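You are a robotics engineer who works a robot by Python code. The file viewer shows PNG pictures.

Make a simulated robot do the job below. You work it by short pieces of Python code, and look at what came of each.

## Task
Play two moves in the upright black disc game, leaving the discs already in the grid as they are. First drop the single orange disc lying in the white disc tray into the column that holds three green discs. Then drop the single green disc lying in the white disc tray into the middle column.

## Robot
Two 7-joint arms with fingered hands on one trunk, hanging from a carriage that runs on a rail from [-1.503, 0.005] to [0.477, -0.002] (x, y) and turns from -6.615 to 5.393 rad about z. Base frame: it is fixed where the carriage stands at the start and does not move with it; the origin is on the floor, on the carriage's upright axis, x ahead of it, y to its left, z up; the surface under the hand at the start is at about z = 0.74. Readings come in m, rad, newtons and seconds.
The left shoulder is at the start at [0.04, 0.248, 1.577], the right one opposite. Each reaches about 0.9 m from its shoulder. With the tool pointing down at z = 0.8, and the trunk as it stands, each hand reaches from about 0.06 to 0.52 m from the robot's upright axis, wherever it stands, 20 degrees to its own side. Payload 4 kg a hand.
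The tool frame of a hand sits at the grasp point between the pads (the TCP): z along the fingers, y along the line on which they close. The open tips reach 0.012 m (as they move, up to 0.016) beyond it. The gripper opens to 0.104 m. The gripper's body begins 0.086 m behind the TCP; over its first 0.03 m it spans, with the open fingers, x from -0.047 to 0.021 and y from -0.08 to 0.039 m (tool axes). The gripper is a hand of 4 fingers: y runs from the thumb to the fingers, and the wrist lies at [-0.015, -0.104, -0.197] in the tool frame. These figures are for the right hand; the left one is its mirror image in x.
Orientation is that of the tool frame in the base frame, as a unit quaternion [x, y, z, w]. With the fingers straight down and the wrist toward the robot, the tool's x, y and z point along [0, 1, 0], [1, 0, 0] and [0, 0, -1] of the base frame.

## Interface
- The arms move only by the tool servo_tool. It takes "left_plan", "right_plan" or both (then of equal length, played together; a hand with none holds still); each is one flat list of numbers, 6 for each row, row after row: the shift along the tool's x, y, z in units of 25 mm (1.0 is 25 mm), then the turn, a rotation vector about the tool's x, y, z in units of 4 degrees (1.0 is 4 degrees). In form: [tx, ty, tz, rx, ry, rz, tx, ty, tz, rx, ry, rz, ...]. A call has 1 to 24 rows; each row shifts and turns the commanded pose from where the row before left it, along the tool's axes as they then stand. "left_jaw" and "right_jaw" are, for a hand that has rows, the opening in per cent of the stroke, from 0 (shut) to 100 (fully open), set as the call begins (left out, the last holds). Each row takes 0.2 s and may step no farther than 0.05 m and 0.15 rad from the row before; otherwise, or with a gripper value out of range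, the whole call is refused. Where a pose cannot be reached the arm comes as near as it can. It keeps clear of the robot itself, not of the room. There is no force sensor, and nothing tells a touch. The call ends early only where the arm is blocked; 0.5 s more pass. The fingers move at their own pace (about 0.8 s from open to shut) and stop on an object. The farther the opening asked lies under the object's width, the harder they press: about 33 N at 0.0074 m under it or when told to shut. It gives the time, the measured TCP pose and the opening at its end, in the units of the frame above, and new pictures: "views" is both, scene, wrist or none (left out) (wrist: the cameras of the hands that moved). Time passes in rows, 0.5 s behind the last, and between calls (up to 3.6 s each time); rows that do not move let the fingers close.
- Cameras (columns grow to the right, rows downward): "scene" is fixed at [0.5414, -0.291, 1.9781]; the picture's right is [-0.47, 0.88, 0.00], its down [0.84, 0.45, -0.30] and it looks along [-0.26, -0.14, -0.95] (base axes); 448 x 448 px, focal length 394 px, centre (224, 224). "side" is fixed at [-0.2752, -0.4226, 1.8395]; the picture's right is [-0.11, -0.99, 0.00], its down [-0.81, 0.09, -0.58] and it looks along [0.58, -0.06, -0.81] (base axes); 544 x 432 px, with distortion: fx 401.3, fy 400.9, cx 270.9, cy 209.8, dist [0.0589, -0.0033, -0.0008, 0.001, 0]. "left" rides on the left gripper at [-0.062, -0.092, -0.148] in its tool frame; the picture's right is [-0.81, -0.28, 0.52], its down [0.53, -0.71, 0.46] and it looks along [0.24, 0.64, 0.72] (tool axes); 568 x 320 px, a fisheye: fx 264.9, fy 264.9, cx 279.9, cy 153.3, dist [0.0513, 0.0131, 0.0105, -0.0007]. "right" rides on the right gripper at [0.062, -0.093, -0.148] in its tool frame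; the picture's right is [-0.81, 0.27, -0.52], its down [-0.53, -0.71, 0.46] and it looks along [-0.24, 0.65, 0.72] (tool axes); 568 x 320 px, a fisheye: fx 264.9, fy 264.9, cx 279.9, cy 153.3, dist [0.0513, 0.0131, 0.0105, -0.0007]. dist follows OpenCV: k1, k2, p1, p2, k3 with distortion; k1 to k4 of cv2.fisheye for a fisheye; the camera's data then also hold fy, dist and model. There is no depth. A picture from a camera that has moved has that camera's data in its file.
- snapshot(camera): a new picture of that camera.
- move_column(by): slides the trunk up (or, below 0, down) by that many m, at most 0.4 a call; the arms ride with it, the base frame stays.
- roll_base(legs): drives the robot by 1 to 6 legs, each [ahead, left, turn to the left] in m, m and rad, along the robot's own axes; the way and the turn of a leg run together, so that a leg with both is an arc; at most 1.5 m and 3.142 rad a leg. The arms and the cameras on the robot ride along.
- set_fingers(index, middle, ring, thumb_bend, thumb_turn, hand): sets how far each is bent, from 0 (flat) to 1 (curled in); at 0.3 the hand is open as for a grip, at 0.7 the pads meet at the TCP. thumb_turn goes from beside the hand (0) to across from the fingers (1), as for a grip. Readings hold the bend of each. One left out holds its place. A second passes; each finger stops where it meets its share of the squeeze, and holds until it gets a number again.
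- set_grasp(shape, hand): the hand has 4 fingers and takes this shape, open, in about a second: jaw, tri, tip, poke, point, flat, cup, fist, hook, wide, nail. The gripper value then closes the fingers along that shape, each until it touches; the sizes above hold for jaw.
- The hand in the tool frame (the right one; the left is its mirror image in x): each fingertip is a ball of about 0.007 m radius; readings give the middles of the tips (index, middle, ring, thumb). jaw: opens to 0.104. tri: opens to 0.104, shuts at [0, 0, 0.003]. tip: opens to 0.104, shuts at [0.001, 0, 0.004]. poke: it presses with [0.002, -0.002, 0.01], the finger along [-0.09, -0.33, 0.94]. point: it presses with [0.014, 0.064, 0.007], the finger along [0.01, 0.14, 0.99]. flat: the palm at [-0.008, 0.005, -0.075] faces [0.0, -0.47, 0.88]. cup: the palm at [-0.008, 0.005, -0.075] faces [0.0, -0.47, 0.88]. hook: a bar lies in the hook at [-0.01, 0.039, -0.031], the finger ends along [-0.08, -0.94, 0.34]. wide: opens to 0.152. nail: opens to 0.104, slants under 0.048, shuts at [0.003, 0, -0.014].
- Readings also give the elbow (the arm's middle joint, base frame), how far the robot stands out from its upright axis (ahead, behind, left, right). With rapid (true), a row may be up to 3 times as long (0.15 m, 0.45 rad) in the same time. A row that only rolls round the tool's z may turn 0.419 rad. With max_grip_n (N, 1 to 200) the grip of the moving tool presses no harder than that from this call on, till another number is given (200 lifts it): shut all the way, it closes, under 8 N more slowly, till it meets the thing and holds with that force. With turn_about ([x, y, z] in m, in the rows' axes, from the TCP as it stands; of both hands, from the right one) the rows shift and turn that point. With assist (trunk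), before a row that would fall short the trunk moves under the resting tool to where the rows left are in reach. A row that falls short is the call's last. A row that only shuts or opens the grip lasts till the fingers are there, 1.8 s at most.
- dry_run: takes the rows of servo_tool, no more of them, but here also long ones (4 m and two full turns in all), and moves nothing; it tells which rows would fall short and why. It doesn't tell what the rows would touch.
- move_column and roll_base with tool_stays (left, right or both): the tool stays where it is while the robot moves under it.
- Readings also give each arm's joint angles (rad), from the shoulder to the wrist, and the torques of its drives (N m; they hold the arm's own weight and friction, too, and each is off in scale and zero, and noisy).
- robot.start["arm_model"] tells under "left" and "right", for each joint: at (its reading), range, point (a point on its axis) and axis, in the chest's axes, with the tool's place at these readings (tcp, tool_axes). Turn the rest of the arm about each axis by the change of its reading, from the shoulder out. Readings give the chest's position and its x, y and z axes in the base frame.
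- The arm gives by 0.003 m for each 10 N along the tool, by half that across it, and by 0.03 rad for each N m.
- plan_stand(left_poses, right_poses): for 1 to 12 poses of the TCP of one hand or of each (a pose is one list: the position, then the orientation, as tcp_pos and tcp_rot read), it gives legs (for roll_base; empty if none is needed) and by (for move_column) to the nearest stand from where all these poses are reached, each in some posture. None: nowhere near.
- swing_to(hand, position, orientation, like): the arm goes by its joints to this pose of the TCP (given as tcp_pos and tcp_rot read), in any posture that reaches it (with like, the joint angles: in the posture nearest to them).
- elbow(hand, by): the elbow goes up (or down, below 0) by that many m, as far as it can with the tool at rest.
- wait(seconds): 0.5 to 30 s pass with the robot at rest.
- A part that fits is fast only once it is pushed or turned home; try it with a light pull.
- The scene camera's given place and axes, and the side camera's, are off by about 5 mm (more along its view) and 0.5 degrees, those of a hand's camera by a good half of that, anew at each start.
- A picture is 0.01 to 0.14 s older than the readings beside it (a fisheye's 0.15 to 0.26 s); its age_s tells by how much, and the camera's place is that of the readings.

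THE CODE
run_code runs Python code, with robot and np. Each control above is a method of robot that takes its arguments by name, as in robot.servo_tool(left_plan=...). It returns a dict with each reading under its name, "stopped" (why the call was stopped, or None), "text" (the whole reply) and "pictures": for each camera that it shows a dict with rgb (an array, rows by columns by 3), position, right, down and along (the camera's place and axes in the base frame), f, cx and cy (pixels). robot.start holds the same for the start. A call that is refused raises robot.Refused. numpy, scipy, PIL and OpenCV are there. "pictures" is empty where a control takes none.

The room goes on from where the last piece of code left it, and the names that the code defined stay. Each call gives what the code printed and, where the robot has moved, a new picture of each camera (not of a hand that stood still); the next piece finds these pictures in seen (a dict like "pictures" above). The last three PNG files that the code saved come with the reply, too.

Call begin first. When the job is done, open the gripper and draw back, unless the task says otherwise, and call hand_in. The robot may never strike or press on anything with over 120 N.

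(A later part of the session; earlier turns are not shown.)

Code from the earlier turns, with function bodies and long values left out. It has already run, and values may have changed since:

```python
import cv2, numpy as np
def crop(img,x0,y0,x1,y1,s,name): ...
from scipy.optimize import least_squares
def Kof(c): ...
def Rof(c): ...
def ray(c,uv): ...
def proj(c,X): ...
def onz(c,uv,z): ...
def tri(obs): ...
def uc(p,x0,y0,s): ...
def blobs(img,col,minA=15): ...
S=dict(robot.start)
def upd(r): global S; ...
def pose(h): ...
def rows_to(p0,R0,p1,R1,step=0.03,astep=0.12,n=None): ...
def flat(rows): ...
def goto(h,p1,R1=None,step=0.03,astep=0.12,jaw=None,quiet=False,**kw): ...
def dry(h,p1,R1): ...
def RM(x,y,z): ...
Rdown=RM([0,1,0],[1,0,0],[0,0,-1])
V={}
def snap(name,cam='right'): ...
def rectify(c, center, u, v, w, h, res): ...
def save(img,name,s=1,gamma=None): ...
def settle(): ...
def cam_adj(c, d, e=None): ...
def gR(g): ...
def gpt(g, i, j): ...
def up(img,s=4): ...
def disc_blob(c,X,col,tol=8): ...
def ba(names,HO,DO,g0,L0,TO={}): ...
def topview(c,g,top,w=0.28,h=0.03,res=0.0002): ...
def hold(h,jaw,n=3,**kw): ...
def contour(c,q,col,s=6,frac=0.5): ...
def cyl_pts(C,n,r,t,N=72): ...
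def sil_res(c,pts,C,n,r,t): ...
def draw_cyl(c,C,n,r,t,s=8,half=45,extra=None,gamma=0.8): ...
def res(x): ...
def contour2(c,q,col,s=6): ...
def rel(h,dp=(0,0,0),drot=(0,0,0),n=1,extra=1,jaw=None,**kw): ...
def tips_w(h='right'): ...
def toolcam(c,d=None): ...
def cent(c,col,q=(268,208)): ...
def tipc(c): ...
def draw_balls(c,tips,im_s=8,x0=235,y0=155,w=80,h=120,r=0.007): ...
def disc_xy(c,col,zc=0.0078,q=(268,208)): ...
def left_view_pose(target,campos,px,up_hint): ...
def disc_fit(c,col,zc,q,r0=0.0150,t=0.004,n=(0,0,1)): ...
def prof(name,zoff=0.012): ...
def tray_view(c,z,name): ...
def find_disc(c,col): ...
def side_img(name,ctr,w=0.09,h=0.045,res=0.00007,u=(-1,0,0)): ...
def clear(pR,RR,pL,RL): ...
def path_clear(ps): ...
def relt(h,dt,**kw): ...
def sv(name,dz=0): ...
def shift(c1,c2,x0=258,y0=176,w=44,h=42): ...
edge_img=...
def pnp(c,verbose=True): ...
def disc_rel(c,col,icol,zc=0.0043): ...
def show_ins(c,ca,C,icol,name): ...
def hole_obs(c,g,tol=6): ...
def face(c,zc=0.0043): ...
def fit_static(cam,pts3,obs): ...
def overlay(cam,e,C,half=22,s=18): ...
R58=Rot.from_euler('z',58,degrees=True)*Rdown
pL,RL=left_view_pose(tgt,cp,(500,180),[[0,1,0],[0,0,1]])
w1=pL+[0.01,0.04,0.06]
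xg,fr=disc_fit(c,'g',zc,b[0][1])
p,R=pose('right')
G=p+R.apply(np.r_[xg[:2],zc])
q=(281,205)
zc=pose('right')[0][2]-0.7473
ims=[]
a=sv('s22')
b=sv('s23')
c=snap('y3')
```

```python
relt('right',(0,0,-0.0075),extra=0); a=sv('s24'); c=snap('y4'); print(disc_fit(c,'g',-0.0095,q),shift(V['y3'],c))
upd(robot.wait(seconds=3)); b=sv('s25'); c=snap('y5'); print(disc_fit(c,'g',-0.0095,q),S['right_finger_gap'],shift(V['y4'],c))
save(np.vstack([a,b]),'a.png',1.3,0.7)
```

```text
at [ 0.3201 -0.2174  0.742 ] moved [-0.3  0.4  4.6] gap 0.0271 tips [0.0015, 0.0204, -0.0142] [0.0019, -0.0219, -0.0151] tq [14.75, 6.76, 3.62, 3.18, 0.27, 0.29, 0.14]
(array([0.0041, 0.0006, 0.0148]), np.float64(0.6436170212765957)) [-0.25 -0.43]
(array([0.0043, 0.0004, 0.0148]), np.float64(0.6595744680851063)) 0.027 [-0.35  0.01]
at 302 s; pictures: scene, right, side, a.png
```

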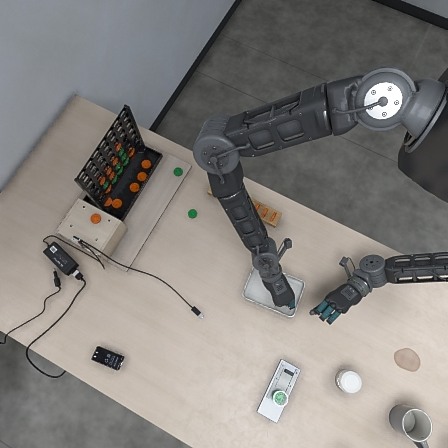

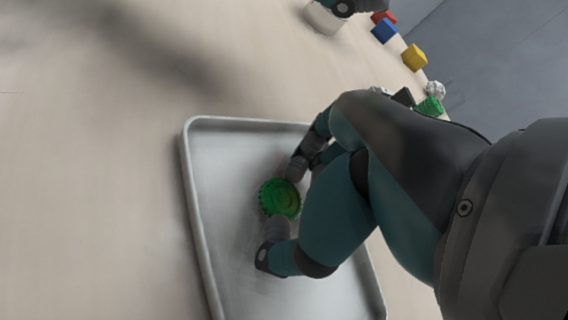

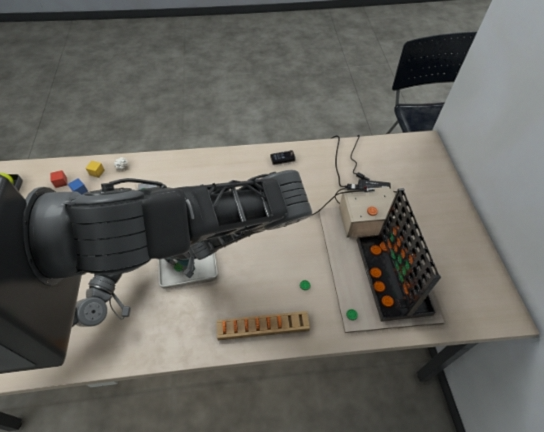

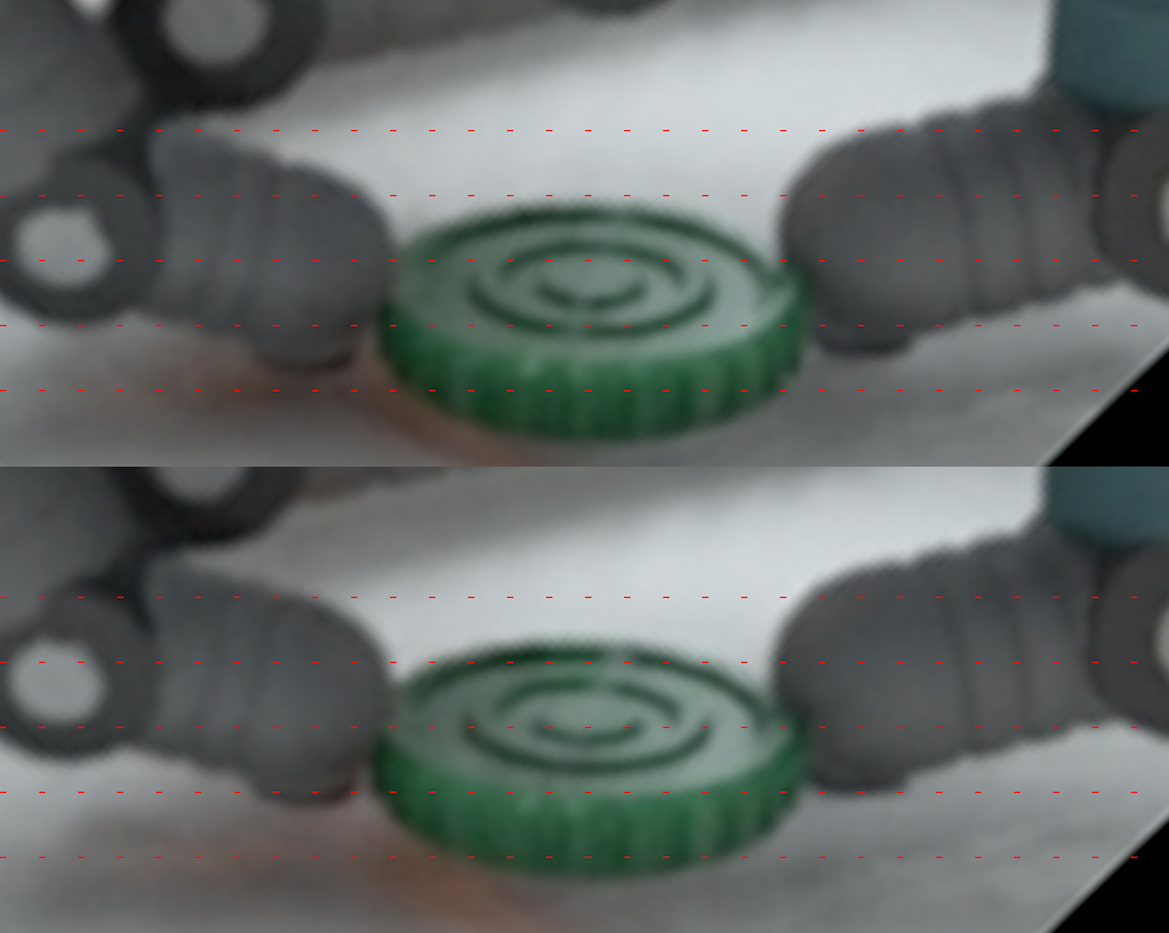

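```python
upd(robot.wait(seconds=4)); c=snap('y6'); sh=shift(V['y5'],c); print(sh,S['right_finger_gap'],disc_fit(c,'g',-0.0085,q))
assert np.abs(sh).max()<0.8
goto('left',pose('left')[0]+[0.02,0.07,0.10],step=0.025)
rel('right',(0,0,0.022),n=5); settle(); c=snap('y7'); print(shift(V['y5'],c),disc_fit(c,'g',-0.0085,q))
r=dry('right',[0.24,-0.625,0.765],Rdown)
print(S['right_elbow'])
```

```text
[-0.47  0.67] 0.0267 (array([0.0041, 0.0002, 0.0149]), np.float64(0.7513227513227513))
left at [ 0.3817 -0.0341  0.9389] err [ 0.0002  0.0008 -0.0008] rot err deg [ 0.03  0.09 -0.18] gap 0.096
at [ 0.3208 -0.2186  0.7641] moved [ 0.5 -1.4 22.2] gap 0.0267 tips [0.0019, 0.0206, -0.0139] [0.002, -0.0215, -0.0137] tq [13.96, 5.83, 3.86, 2.65, 0.21, 0.34, 0.12]
[-0.05  1.05] (array([0.0038, 0.0003, 0.0146]), np.float64(0.7663043478260869))
every row is in reach
right fingertips at the last pose, as now bent (base frame): [[0.26, -0.622, 0.778], [0.237, -0.633, 0.819], [0.234, -0.649, 0.827], [0.218, -0.622, 0.778]]
[0.1854, -0.5063, 1.2397]
at 309 s; pictures: scene, right, left, side
```

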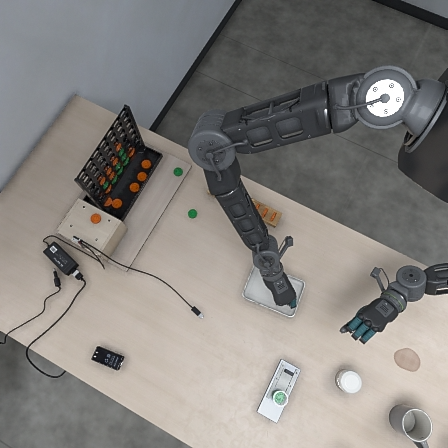

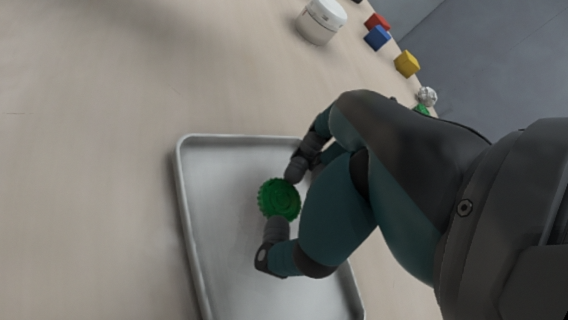

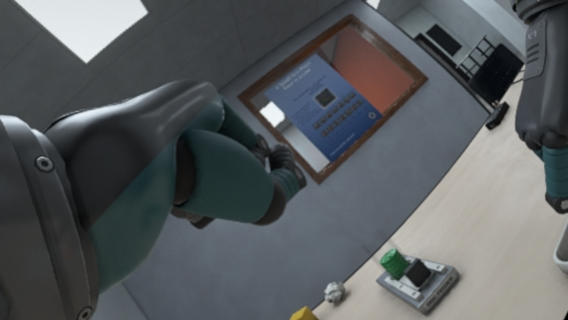

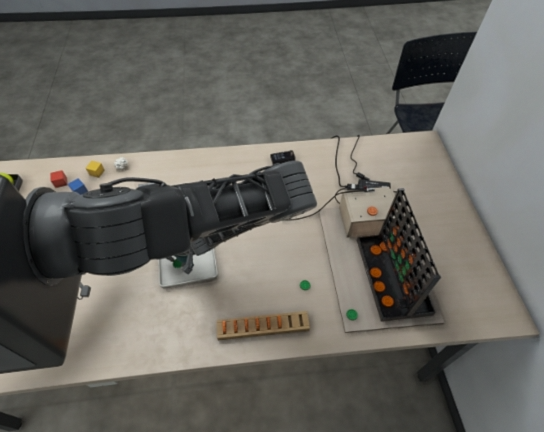

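```python
goto('right',[0.235,-0.625,0.762],Rdown,step=0.022,astep=0.08); settle(); c=snap('z0'); print(shift(V['y7'],c),disc_fit(c,'g',-0.0085,q),S['right_fingertips'])
b=[x for x in blobs(c['rgb'],'g',300)]; print(b)
save(draw_balls(toolcam(c),np.array(S['right_fingertips'])[[0,3]],x0=150,y0=140,w=180,h=130,im_s=6),'a.png')
```

```text
right at [ 0.2344 -0.6246  0.7625] err [-0.0006  0.0004  0.0005] rot err deg [0.16 0.   0.  ] gap 0.0263
[-2.14 -1.14] (array([ 0.0059, -0.0002,  0.0147]), np.float64(0.7967914438502673)) [[0.0019, 0.0206, -0.0139], [-0.0091, -0.0026, -0.0554], [-0.0245, -0.0062, -0.0629], [0.0013, -0.022, -0.0145]]
[(array([274.5, 198. ]), array([ 255,  177,   41,   43, 1231], dtype=int32)), (array([211.2, 205.9]), array([ 189,  185,   45,   44, 1480], dtype=int32))]
at 314 s; pictures: scene, right, side, a.png
```

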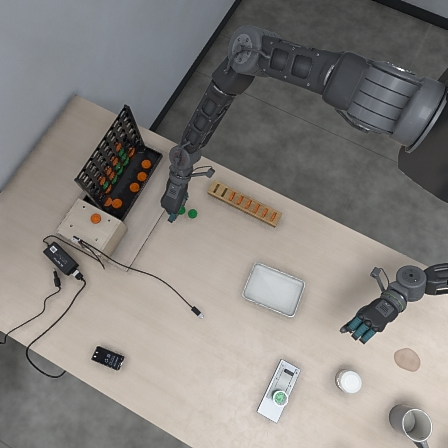

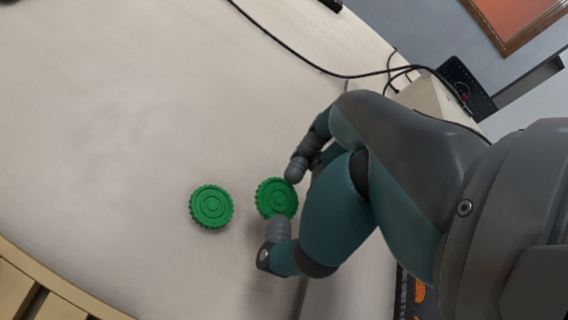

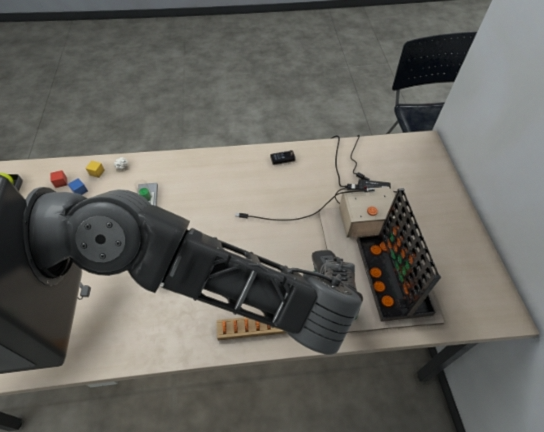

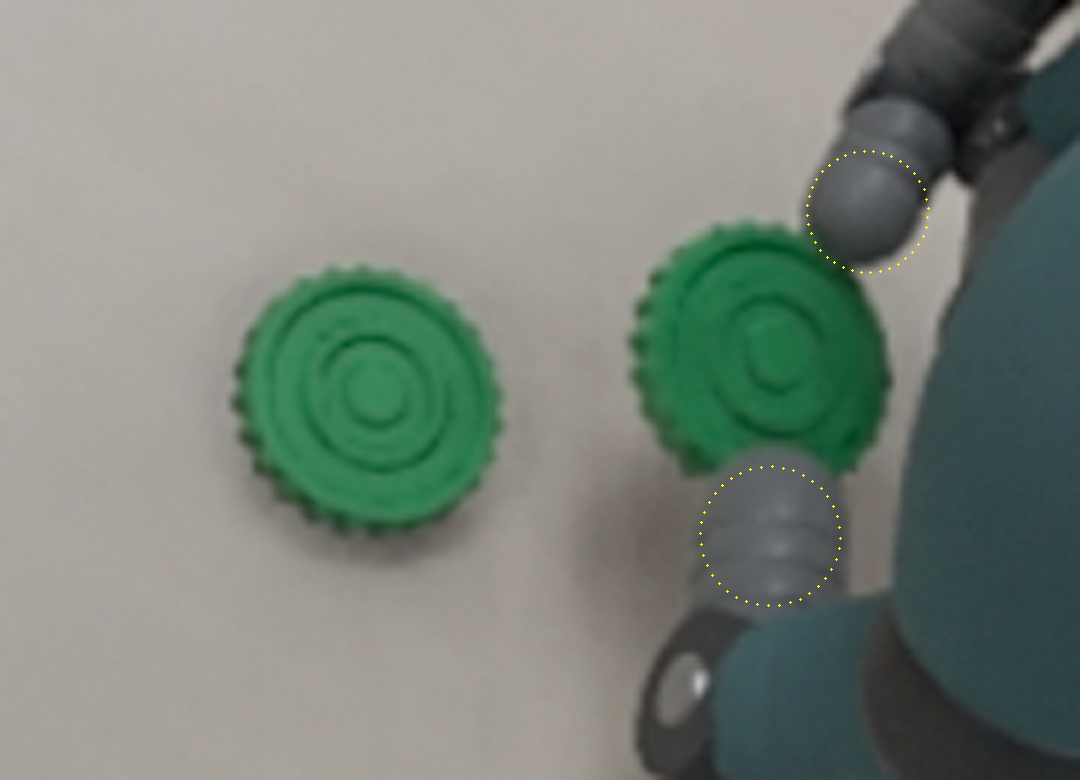

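```python
def free_z(c,col,q):
    tc=toolcam(c); pts=contour(c,q,col); x0=onz(tc,q,0.02)
    s=least_squares(lambda x: sil_res(tc,pts,x,[0,0,1],0.0150,0.004),x0,x_scale=0.001); p,R=c['tcp']; return p+R.apply(s.x),s.x
ref=[free_z(V['x0'],'g',(204,211))[0],free_z(V['x6'],'g',(214,220))[0]]; pd_,_=free_z(V['z0'],'g',(211,206)); print(ref,pd_)
zped=float(np.clip(0.7473+pd_[2]-np.mean([r[2] for r in ref]),0.743,0.747)); print(zped)
c=snap('z1'); p,R=pose('right')
xp,_=disc_fit(c,'g',p[2]-zped,(211,206)); xh,fr=disc_fit(c,'g',-0.0085,(275,198)); print(xp,xh,fr,S['right_finger_gap'])
d=R.apply(np.r_[xp[:2]-xh[:2],0]); zT=zped+0.0033-0.0062
p1=p+d; p1[2]=zT+0.007; p2=p1.copy(); p2[2]=zT-0.0003
rows=rows_to(p,R,p1,R,n=3)+rows_to(p1,R,p2,R,n=2)+[np.zeros(6)]
upd(robot.servo_tool(right_plan=flat(rows))); c=snap('z2'); print(pose('right')[0],p2,S['right_joint torques'],S['right_finger_gap'])
save(draw_balls(toolcam(c),np.array(S['right_fingertips'])[[0,3]],x0=220,y0=150,w=110,h=110,im_s=8),'a.png')
```

```text
[array([ 0.3282, -0.273 ,  0.7443]), array([ 0.3195, -0.2191,  0.744 ])] [ 0.2201 -0.5862  0.7405]
0.743578282461147
[ 0.0384 -0.0153  0.0147] [ 0.0059 -0.0002  0.0147] 0.8021390374331551 0.0263
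[ 0.2213 -0.5917  0.742 ] [ 0.2189 -0.5917  0.7404] [-2.5, 12.02, 3.73, 1.27, 0.28, -0.11, 0.11] 0.0265
at 316 s; pictures: scene, right, side, a.png
```

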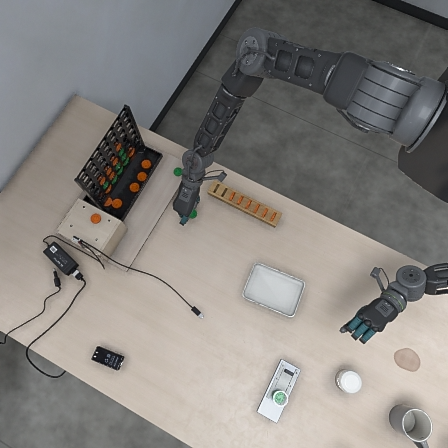

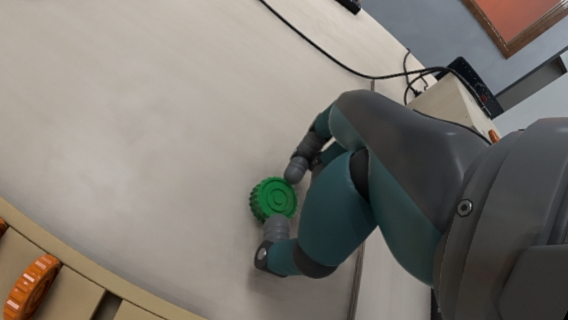

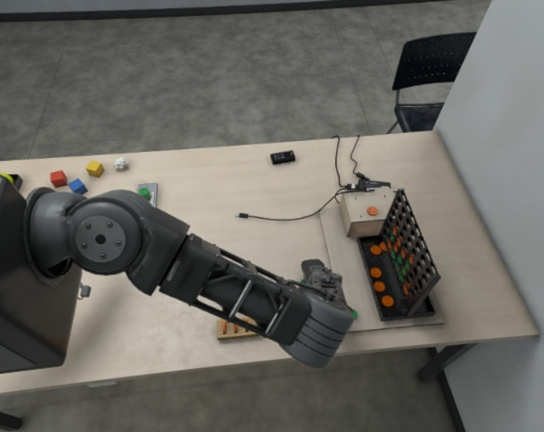

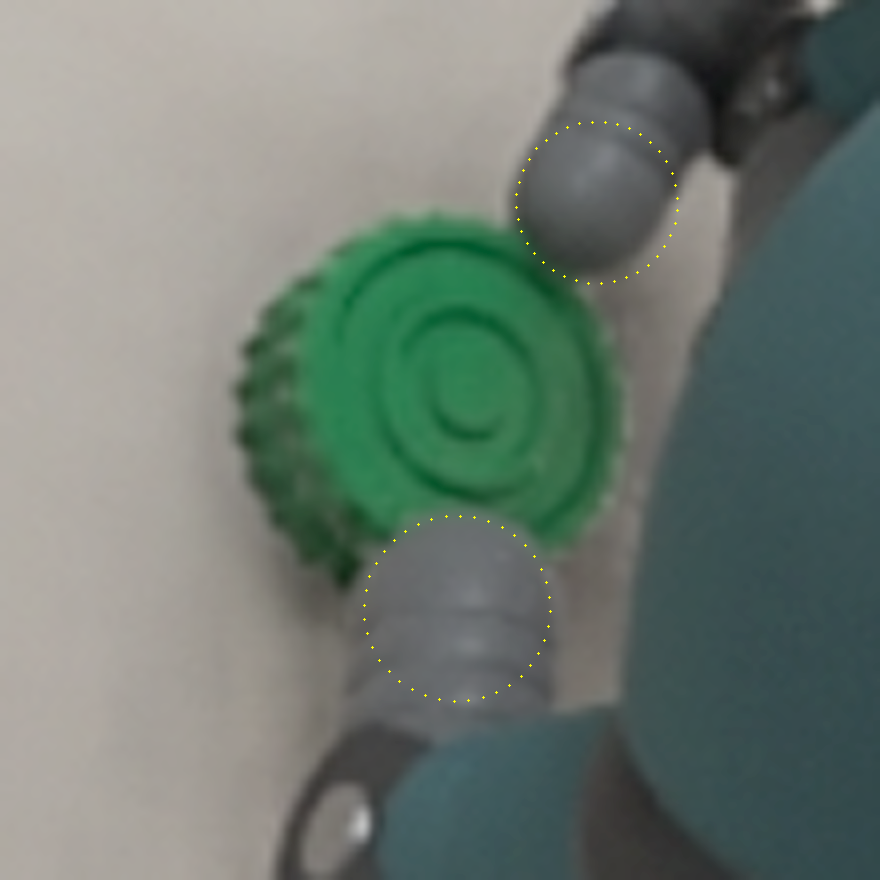

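```python
rel('right',(0,0,-0.0012)); c=snap('z3'); print(shift(V['z2'],c))
hold('right',38,n=4); c=snap('z4'); print(shift(V['z3'],c))
rel('right',(0,0,0.04),n=5)
upd(robot.set_grasp(shape='tip',hand='right')); hold('right',41,n=6,max_grip_n=20); settle(); c=snap('z5')
save(np.hstack([draw_balls(toolcam(V[k]),[],x0=210,y0=160,w=100,h=100,im_s=6) for k in ('z3','z4','z5')]),'a.png')
```

```text
at [ 0.2214 -0.5918  0.7418] moved [ 0.1 -0.1 -0.2] gap 0.0264 tips [0.0019, 0.0206, -0.0139] [0.0027, -0.0211, -0.016] tq [-2.46, 11.41, 3.26, 0.99, 0.17, -0.19, 0.11]
[-0.65 -0.95]
[ 2.41 -1.41]
at [ 0.2195 -0.5913  0.7783] moved [-1.7  0.7 38.9] gap 0.0413 tips [0.0008, 0.0273, -0.0139] [0.0019, -0.028, -0.0154] tq [-0.84, 9.63, 4.42, 0.97, 0.28, 0.17, 0.13]
at 323 s; pictures: scene, right, side, a.png
```

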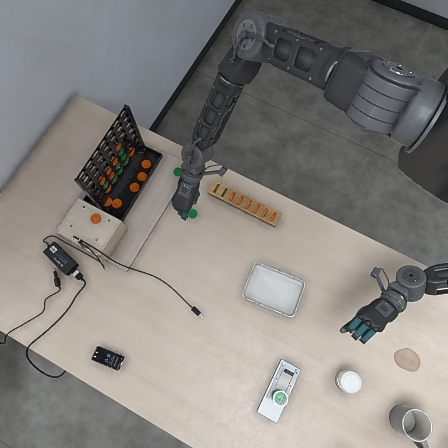

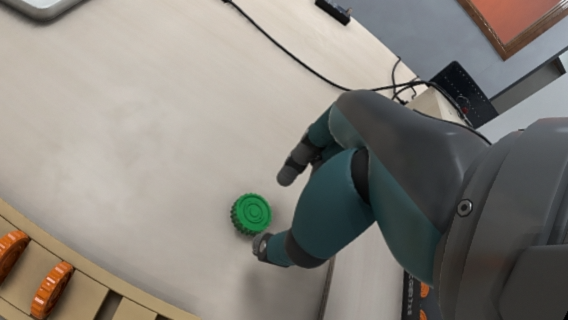

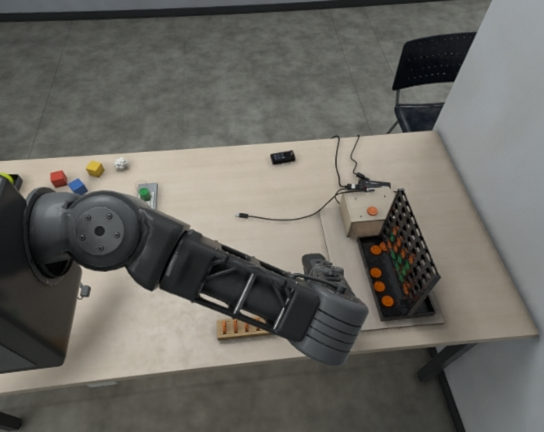

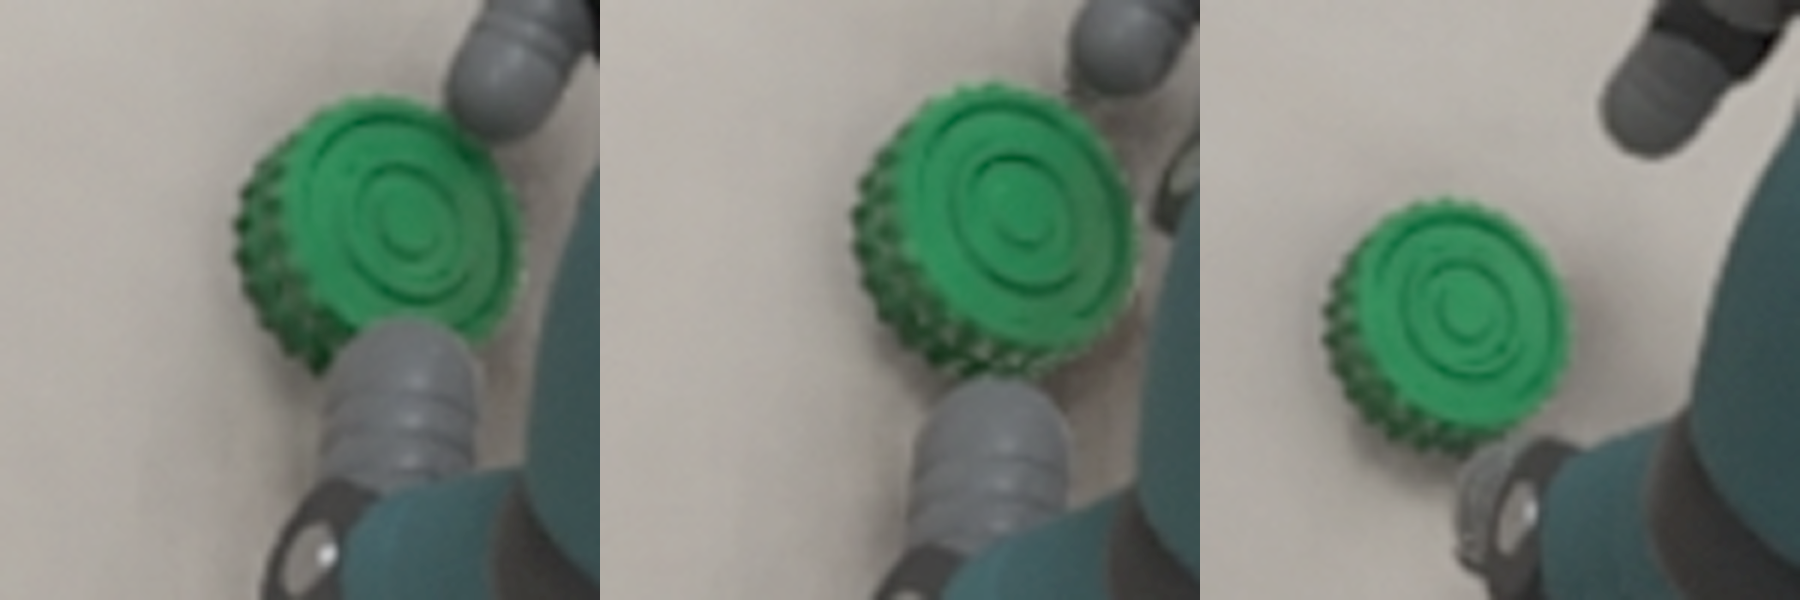

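```python
p,R=pose('right'); tc=toolcam(c); X=onz(tc,(253.2,211.7),p[2]-0.7545); print(X)
p1=p+R.apply([X[0]-0.0028,X[1]-0.0005,0]); p1[2]=0.7575
goto('right',p1,Rdown,step=0.006); settle(); c=snap('z6'); prev=c
for i in range(4):
    rel('right',(0,0,-0.0013)); c=snap('z7_%d'%i); print(shift(prev,c,245,180,50,55)); prev=c
def face2(c,ztop):
    im=rectify(toolcam(c),[0.0028,0.0005,ztop],[0,-1,0],[1,0,0],0.07,0.05,0.0001); cv2.circle(im,(350,250),155,(0,255,255),1); cv2.circle(im,(350,250),2,(255,0,0),-1); return im
save(np.hstack([face2(V['v1'],0.001),face2(c,-0.0005)]),'a.png',1.2,0.8)
```

```text
[ 0.0078 -0.0006  0.0234]
right at [ 0.2194 -0.5867  0.7584] err [0.0011 0.     0.0009] rot err deg [ 0.08 -0.08  0.16] gap 0.0417
at [ 0.2192 -0.5868  0.7567] moved [ 0.2 -0.2 -1.6] gap 0.0417 tips [0.0, 0.028, 0.0043] [-0.0006, -0.0284, 0.0023] tq [-1.14, 12.33, 4.05, 1.17, 0.3, 0.03, 0.16]
[ 0.39 -1.72]
at [ 0.2196 -0.5868  0.7562] moved [ 0.4  0.  -0.5] gap 0.0417 tips [0.0, 0.028, 0.0043] [-0.0006, -0.0284, 0.0023] tq [-0.93, 11.42, 4.34, 1.3, 0.26, 0.21, 0.12]
[0.39 0.35]
at [ 0.2198 -0.5871  0.7529] moved [ 0.2 -0.3 -3.3] gap 0.0417 tips [0.0, 0.028, 0.0043] [-0.0006, -0.0284, 0.0023] tq [-1.45, 11.44, 4.47, 1.59, 0.31, 0.1, 0.12]
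[ 1.   -0.99]
at [ 0.2191 -0.5866  0.7511] moved [-0.7  0.5 -1.8] gap 0.0417 tips [0.0, 0.028, 0.0043] [-0.0006, -0.0284, 0.0023] tq [-1.06, 11.18, 4.42, 1.19, 0.21, 0.23, 0.09]
[ 0.69 -0.69]
at 327 s; pictures: scene, right, side, a.png
```

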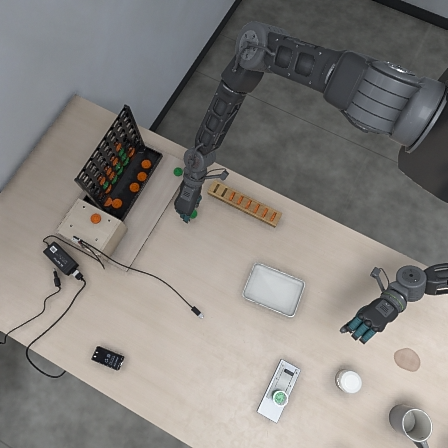

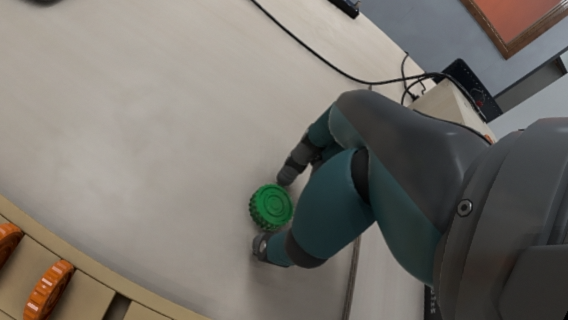

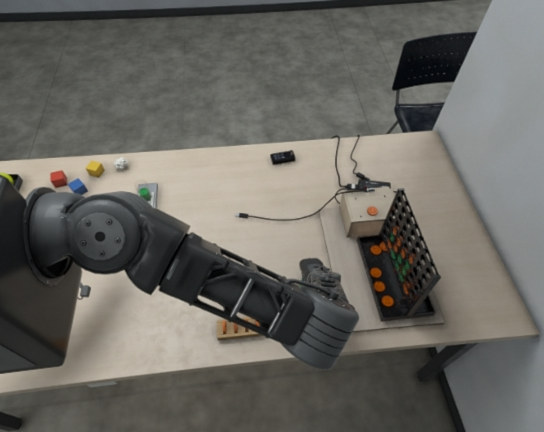

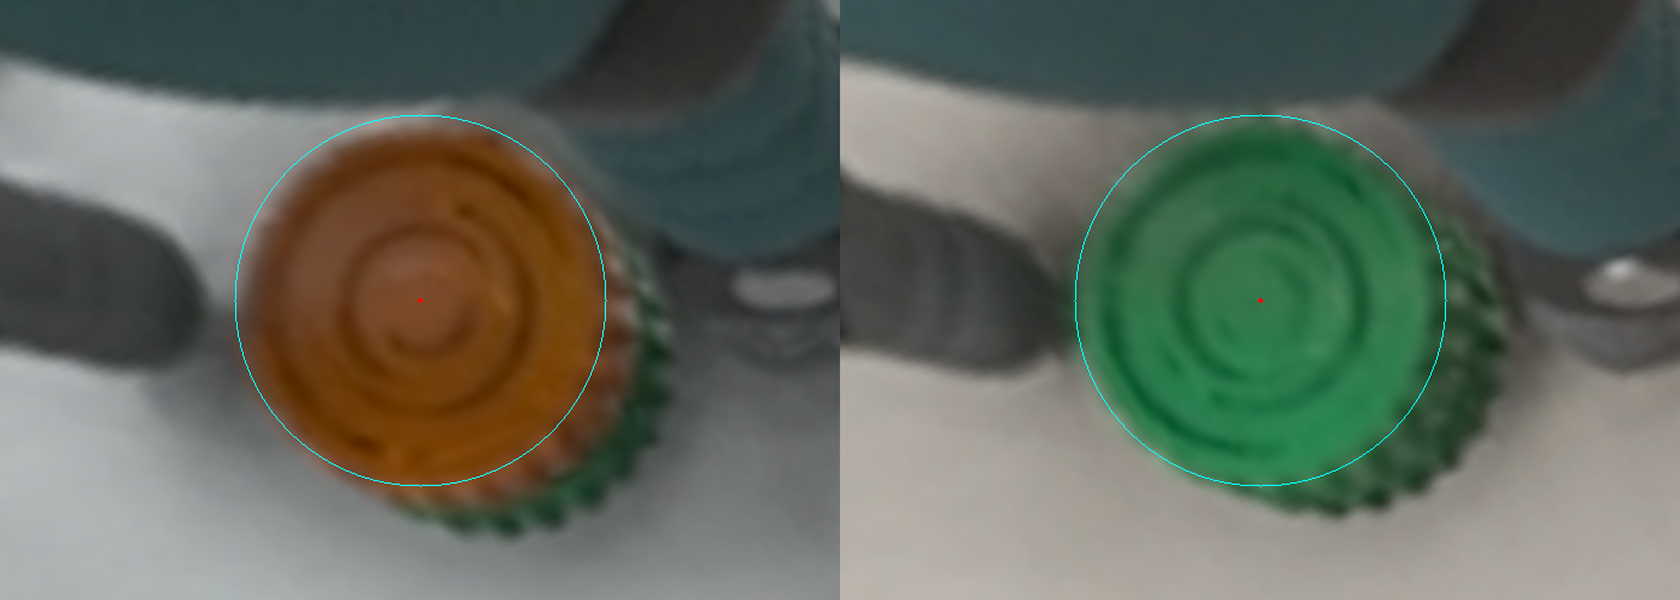

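```python
for i in range(2):
    rel('right',(0,0,-0.001)); c=snap('z8_%d'%i); print(shift(prev,c,245,180,50,55)); prev=c
save(np.hstack([face2(V['z7_3'],-0.0005),face2(c,-0.0005)]),'a.png',1.2,0.8)
```

```text
at [ 0.2193 -0.5871  0.7512] moved [ 0.2 -0.5  0.1] gap 0.0418 tips [0.0, 0.028, 0.0043] [-0.0006, -0.0284, 0.0023] tq [-2.54, 10.98, 4.5, 1.52, 0.27, 0.12, 0.1]
[ 0.75 -0.32]
at [ 0.2192 -0.5872  0.7515] moved [-0.1 -0.1  0.3] gap 0.0408 tips [0.0, 0.028, 0.0043] [-0.0006, -0.0284, 0.0023] tq [-2.47, 10.92, 4.11, 0.95, 0.17, -0.12, 0.04]
[-0.08 -0.42]
at 328 s; pictures: scene, side, a.png
```

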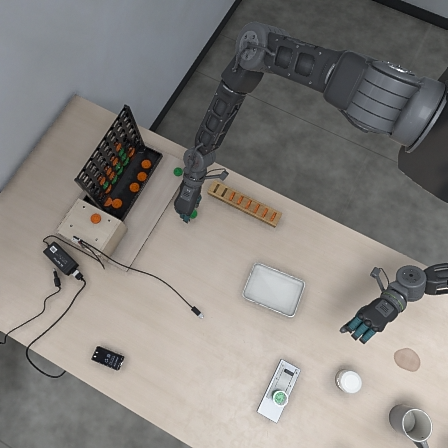

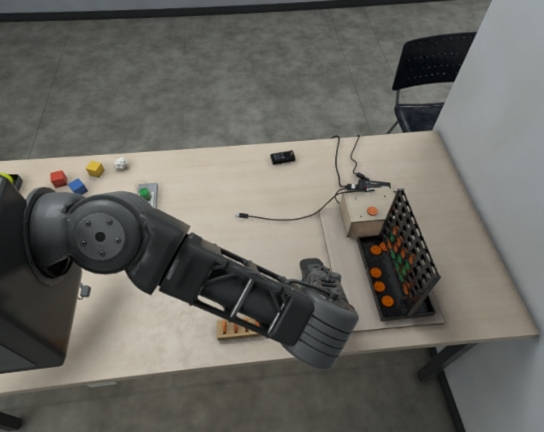

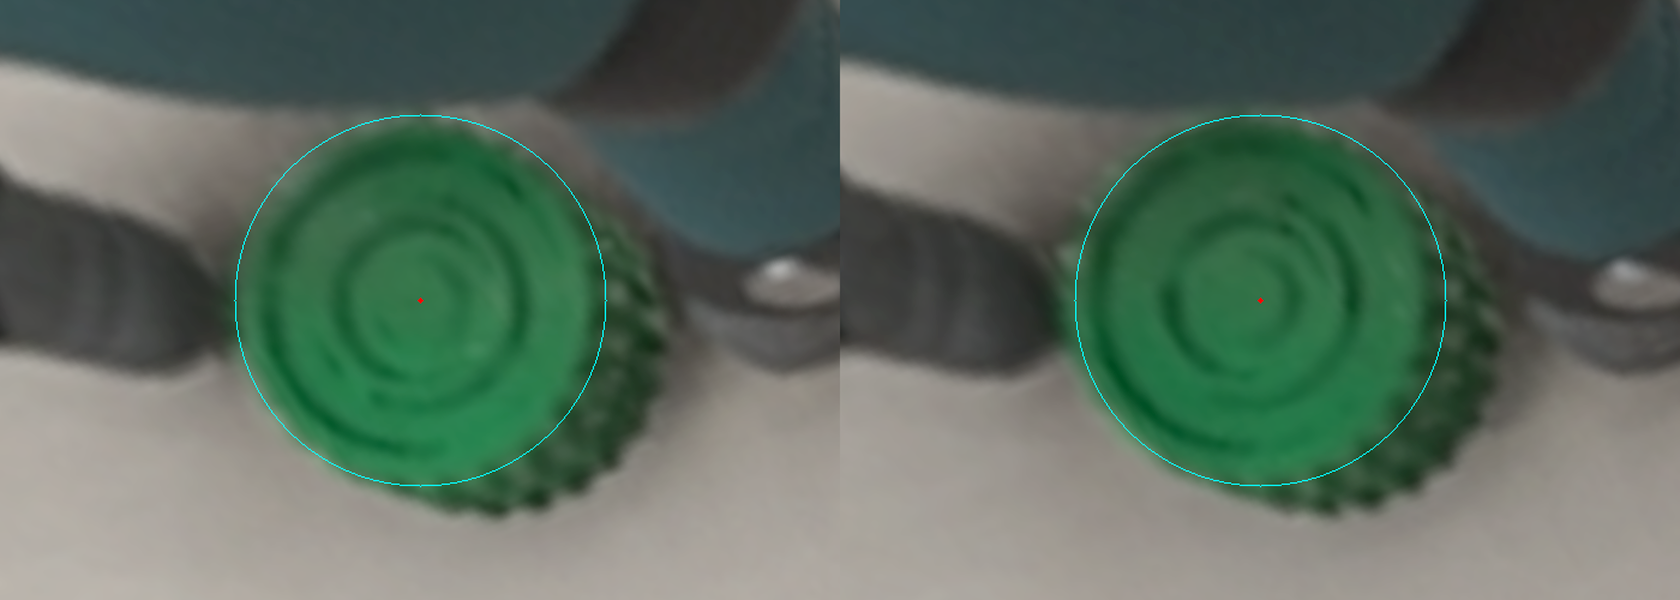

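```python
rel('right',(0,0,0.0026)); settle(); c=snap('z9'); print(shift(prev,c,245,180,50,55))
r=hold('right',0,n=6,max_grip_n=5); print(S['right_finger_gap'],S['right_fingertips'],pose('right')[0])
c=snap('z10')
rel('right',(0,0,0.010),n=3); settle(); c=snap('z11')
save(np.hstack([face2(V['z9'],0.0005),face2(V['z10'],0.0005),face2(c,0.0005)]),'a.png',0.9,0.8)
```

```text
at [ 0.2184 -0.5869  0.7538] moved [-0.8  0.3  2.3] gap 0.0445 tips [0.0003, 0.0284, 0.0039] [-0.0006, -0.0284, 0.0023] tq [-0.81, 12.29, 4.29, 1.5, 0.4, 0.06, 0.18]
[-0.32  0.53]
0.0273 [[0.0, 0.018, 0.004], [-0.009, -0.0035, -0.0565], [-0.0252, -0.0061, -0.0624], [-0.0004, -0.0245, 0.0031]] [ 0.2185 -0.5868  0.7538]
at [ 0.2203 -0.586   0.7628] moved [1.8 0.8 9. ] gap 0.0273 tips [0.0, 0.018, 0.004] [-0.0004, -0.0245, 0.0031] tq [-1.84, 11.53, 4.61, 1.46, 0.4, 0.16, 0.14]
at 333 s; pictures: scene, right, side, a.png
```

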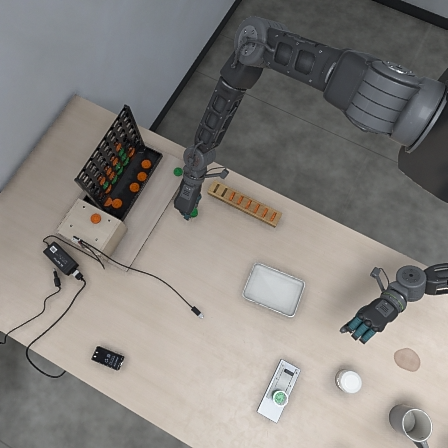

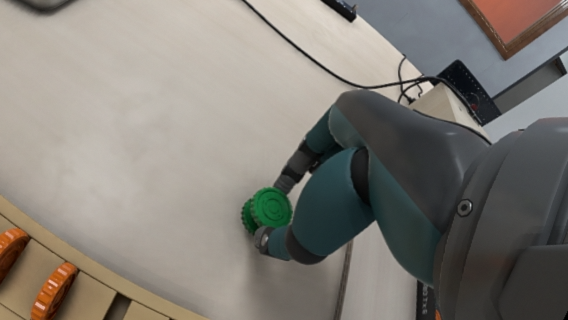

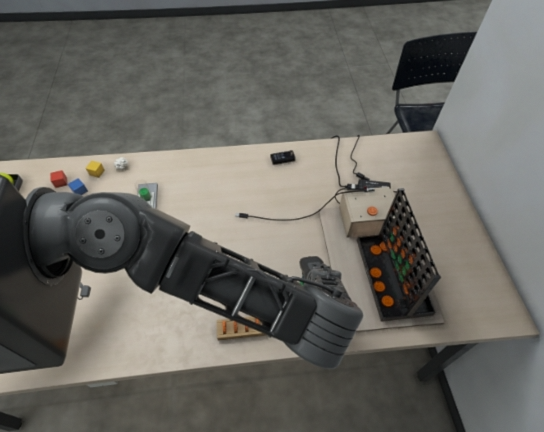

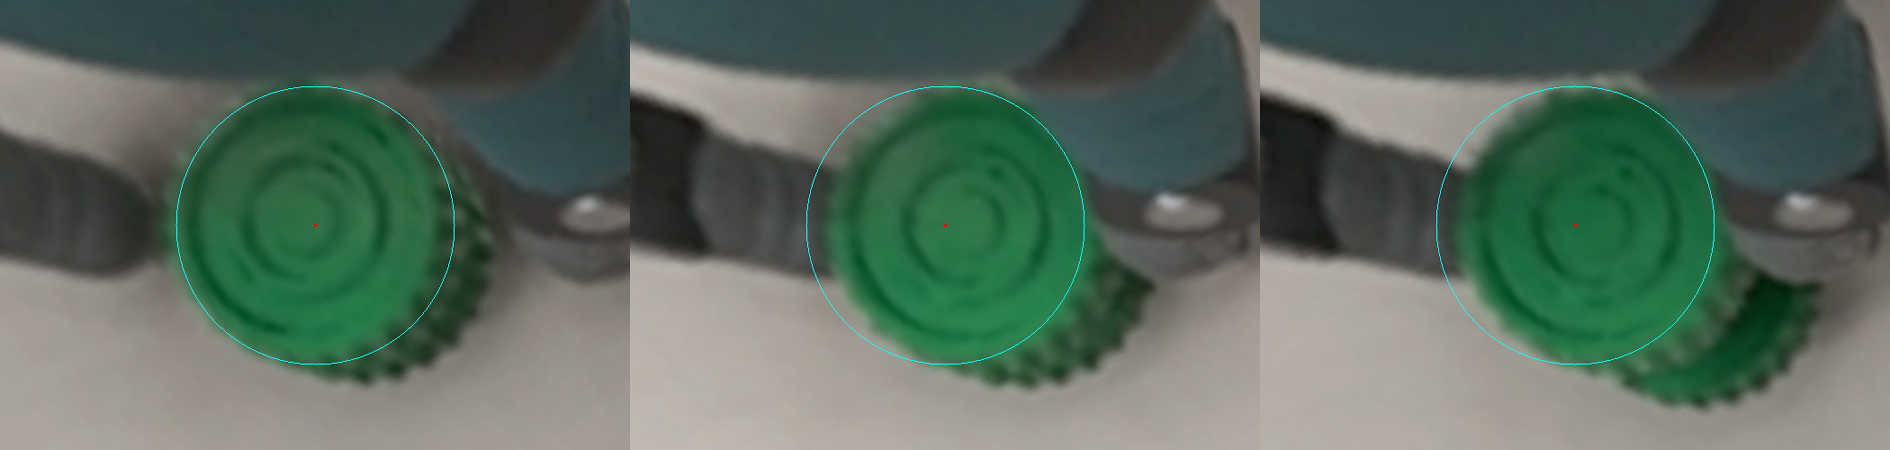

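```python
hold('right',0,n=4,max_grip_n=8); c=snap('z12'); print(shift(V['z11'],c,255,185,42,42),S['right_fingertips'])
goto('right',[0.25,-0.52,0.84],Rdown,step=0.015)
goto('right',[0.33,-0.27,0.90],Rdown,step=0.02); settle(); c=snap('z13'); q=(270,207); print(disc_fit(c,'g',0.0038,q))
p,R=pose('right'); tgt=p+[0,0,-0.004]
pL,RL=left_view_pose(tgt,tgt+[0.004,0.155,0],(475,175),[[0,1,0],[0,0,1]])
print(clear(p,R,pL,RL),path_clear([pose('left'),(pL,RL)]))
r=dry('left',pL,RL)
if 'every row' in r['text'] and path_clear([pose('left'),(pL,RL)])>0.008:
    goto('left',pL,RL,step=0.02,astep=0.1); settle(); cl=snap('e1','left'); c=snap('z14'); print(cl['position'],pose('right')[0])
    save(edge_img(cl),'a.png',1,0.7); print(S['right_fingertips'],disc_fit(c,'g',0.0038,q))
```

```text
[-0.17 -0.56] [[0.0015, 0.0186, 0.0045], [-0.009, -0.0022, -0.0581], [-0.0251, -0.0036, -0.0659], [0.0005, -0.0232, 0.0034]]
right at [ 0.2484 -0.5194  0.839 ] err [-0.0016  0.0006 -0.001 ] rot err deg [ 0.08 -0.08  0.  ] gap 0.0252
right at [ 0.318  -0.3099  0.8906] err [-0.012  -0.0399 -0.0094] rot err deg [-0.16  0.    0.08] gap 0.0242
(array([ 0.0026, -0.0001,  0.0146]), np.float64(0.7873563218390804))
0.015 0.015
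left hand would fall short: row 12 (row 12: the arm is stretched; short by 0.009 m and 0.035 rad; the last pose is in reach with the trunk moved by -0.1 m; with assist the robot looks for a place from which the rows are in reach)
left fingertips at the last pose, as now bent (base frame): [[0.402, -0.246, 0.952], [0.417, -0.241, 0.953], [0.43, -0.231, 0.952], [0.4, -0.291, 0.965]]
at 341 s; pictures: scene, right, side
```

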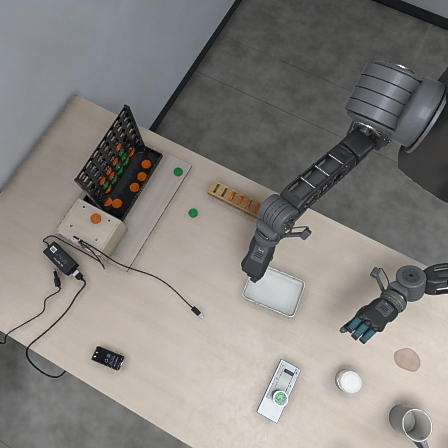

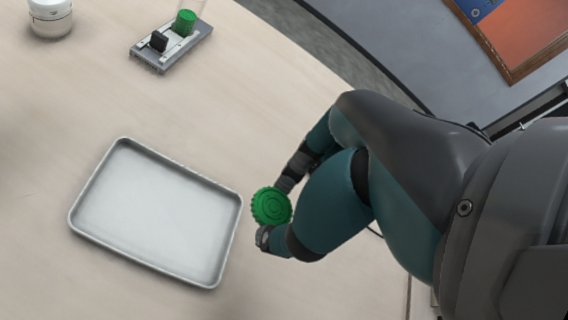

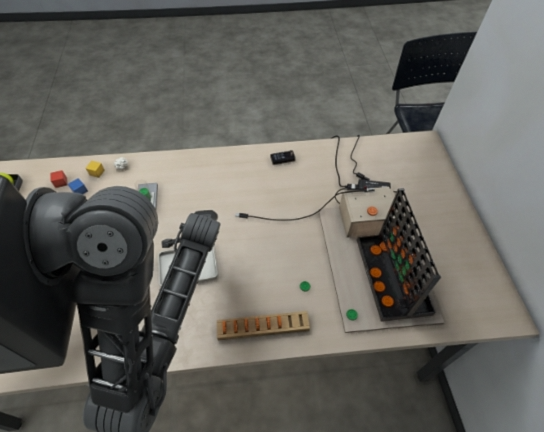

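```python
print(S['text'])
save(np.hstack([face2(V['z11'],0.0005),face2(V['z13'],0.0005),face2(V['v8'],0.001)]),'a.png',0.9,0.8)
p,R=pose('right'); tgt=p+[0,0,-0.004]
for dy in (0.18,0.20):
    pL,RL=left_view_pose(tgt,tgt+[0.004,dy,0],(475,175),[[0,1,0],[0,0,1]])
    print(clear(p,R,pL,RL),path_clear([pose('left'),(pL,RL)])); r=dry('left',pL,RL)
    if 'every row' in r['text']: break
```

```text
t: 341.4
left_tcp_pos: [0.3819, -0.0345, 0.9383]
left_tcp_rot: [0.74, 0.454, 0.353, 0.349]
left_finger_gap: 0.096
left_shape: fist
left_bend: [1.0, 1.0, 1.0, 0.86, 0.85]
left_fingertips: [[-0.0066, -0.0056, -0.0576], [0.0103, -0.0072, -0.0586], [0.0256, -0.0105, -0.0634], [-0.0188, 0.0183, -0.0196]]
left_joint angles: [-0.236, 0.325, -0.922, 1.737, 1.087, 0.67, -1.253]
left_joint torques: [2.3, -3.07, 1.03, 8.53, -0.44, 0.76, 0.01]
left_elbow: [-0.016, 0.3307, 1.066]
right_tcp_pos: [0.3176, -0.3113, 0.8891]
right_tcp_rot: [0.707, 0.708, -0.002, 0.0]
right_finger_gap: 0.0242
right_shape: tip
right_bend: [0.6, 1.0, 1.0, 0.59, 1.0]
right_fingertips: [[0.0004, 0.0188, 0.004], [-0.009, -0.0022, -0.0581], [-0.0251, -0.0036, -0.0659], [0.0005, -0.0232, 0.0034]]
right_joint angles: [-0.599, -0.176, 0.318, 2.257, -2.855, 1.037, 2.721]
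right_joint torques: [0.43, 1.09, 0.74, 7.52, 0.67, -0.54, 0.14]
right_elbow: [-0.1173, -0.2026, 1.0912]
trunk travel left (down, up): [-0.499, 0.264]
robot x, y, heading: [0.003, -0.0012, -0.003]
stands out: [0.383, 0.192, 0.404, 0.377]
chest position: [0.0008, -0.0004, 1.3768]
chest axes: [[1.0, 0.0, 0.0], [0.0, 1.0, -0.0002], [0.0, 0.0002, 1.0]]
0.035 0.035
every row is in reach
left fingertips at the last pose, as now bent (base frame): [[0.402, -0.22, 0.952], [0.417, -0.216, 0.953], [0.43, -0.206, 0.952], [0.401, -0.265, 0.965]]
at 341 s; pictures: scene, side, a.png
```

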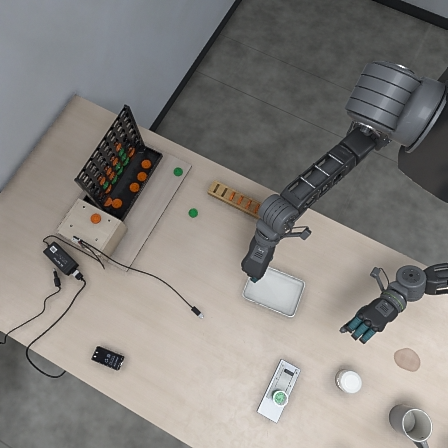

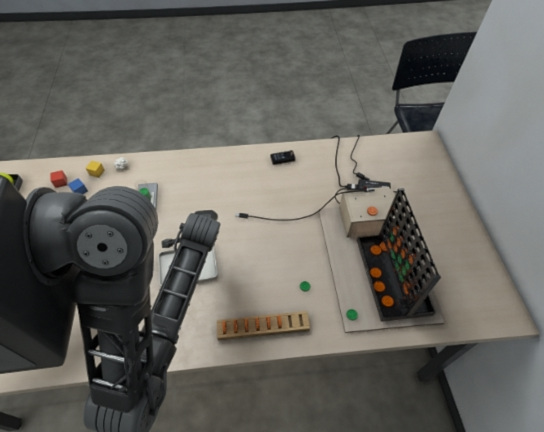

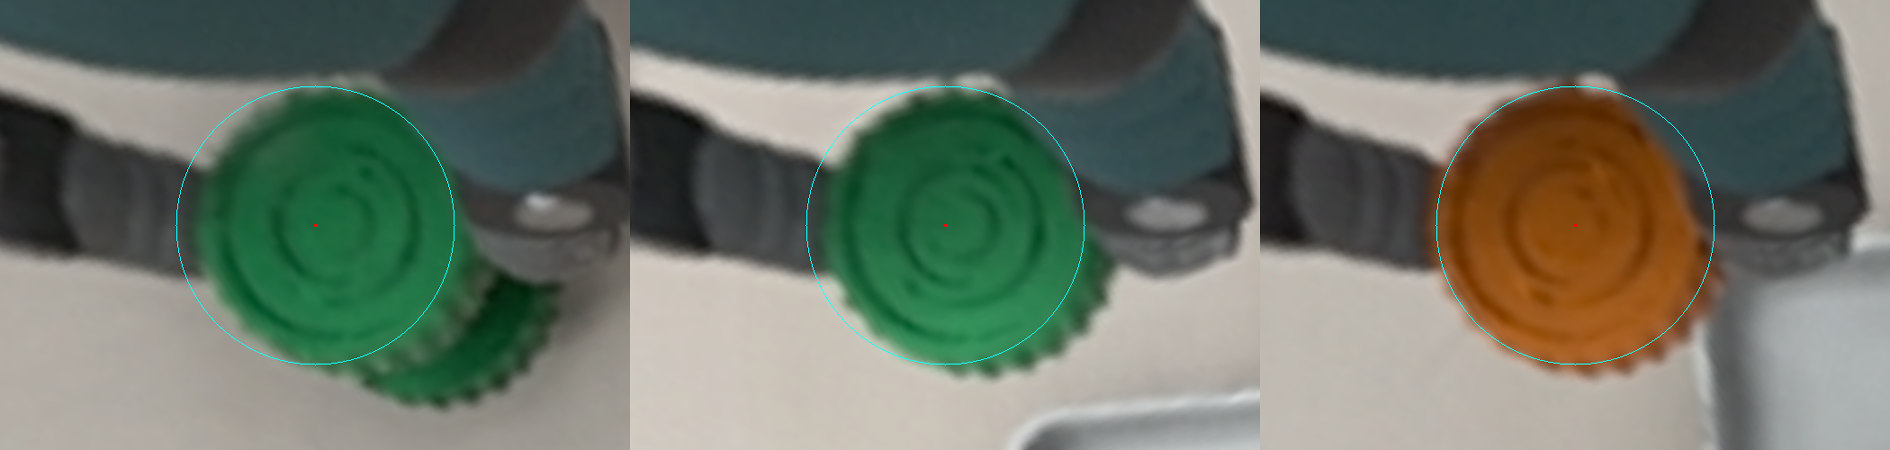

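```python
goto('left',pL,RL,step=0.02,astep=0.1); settle(); cl=snap('e1','left'); c=snap('z14'); print(cl['position'],pose('right')[0])
save(edge_img(cl),'a.png',1,0.7); print(S['right_fingertips'],disc_fit(c,'g',0.0038,q))
```

```text
left at [ 0.4239 -0.274   0.9446] err [-0.0021  0.0005  0.0009] rot err deg [-0.04 -0.07 -0.09] gap 0.096
[ 0.3217 -0.1312  0.8859] [ 0.3178 -0.3109  0.8892]
[[0.0004, 0.0188, 0.004], [-0.009, -0.0022, -0.0581], [-0.0251, -0.0036, -0.0659], [-0.0009, -0.0231, 0.003]] (array([ 0.0022, -0.    ,  0.0145]), np.float64(0.8181818181818182))
at 345 s; pictures: scene, left, side, a.png
```

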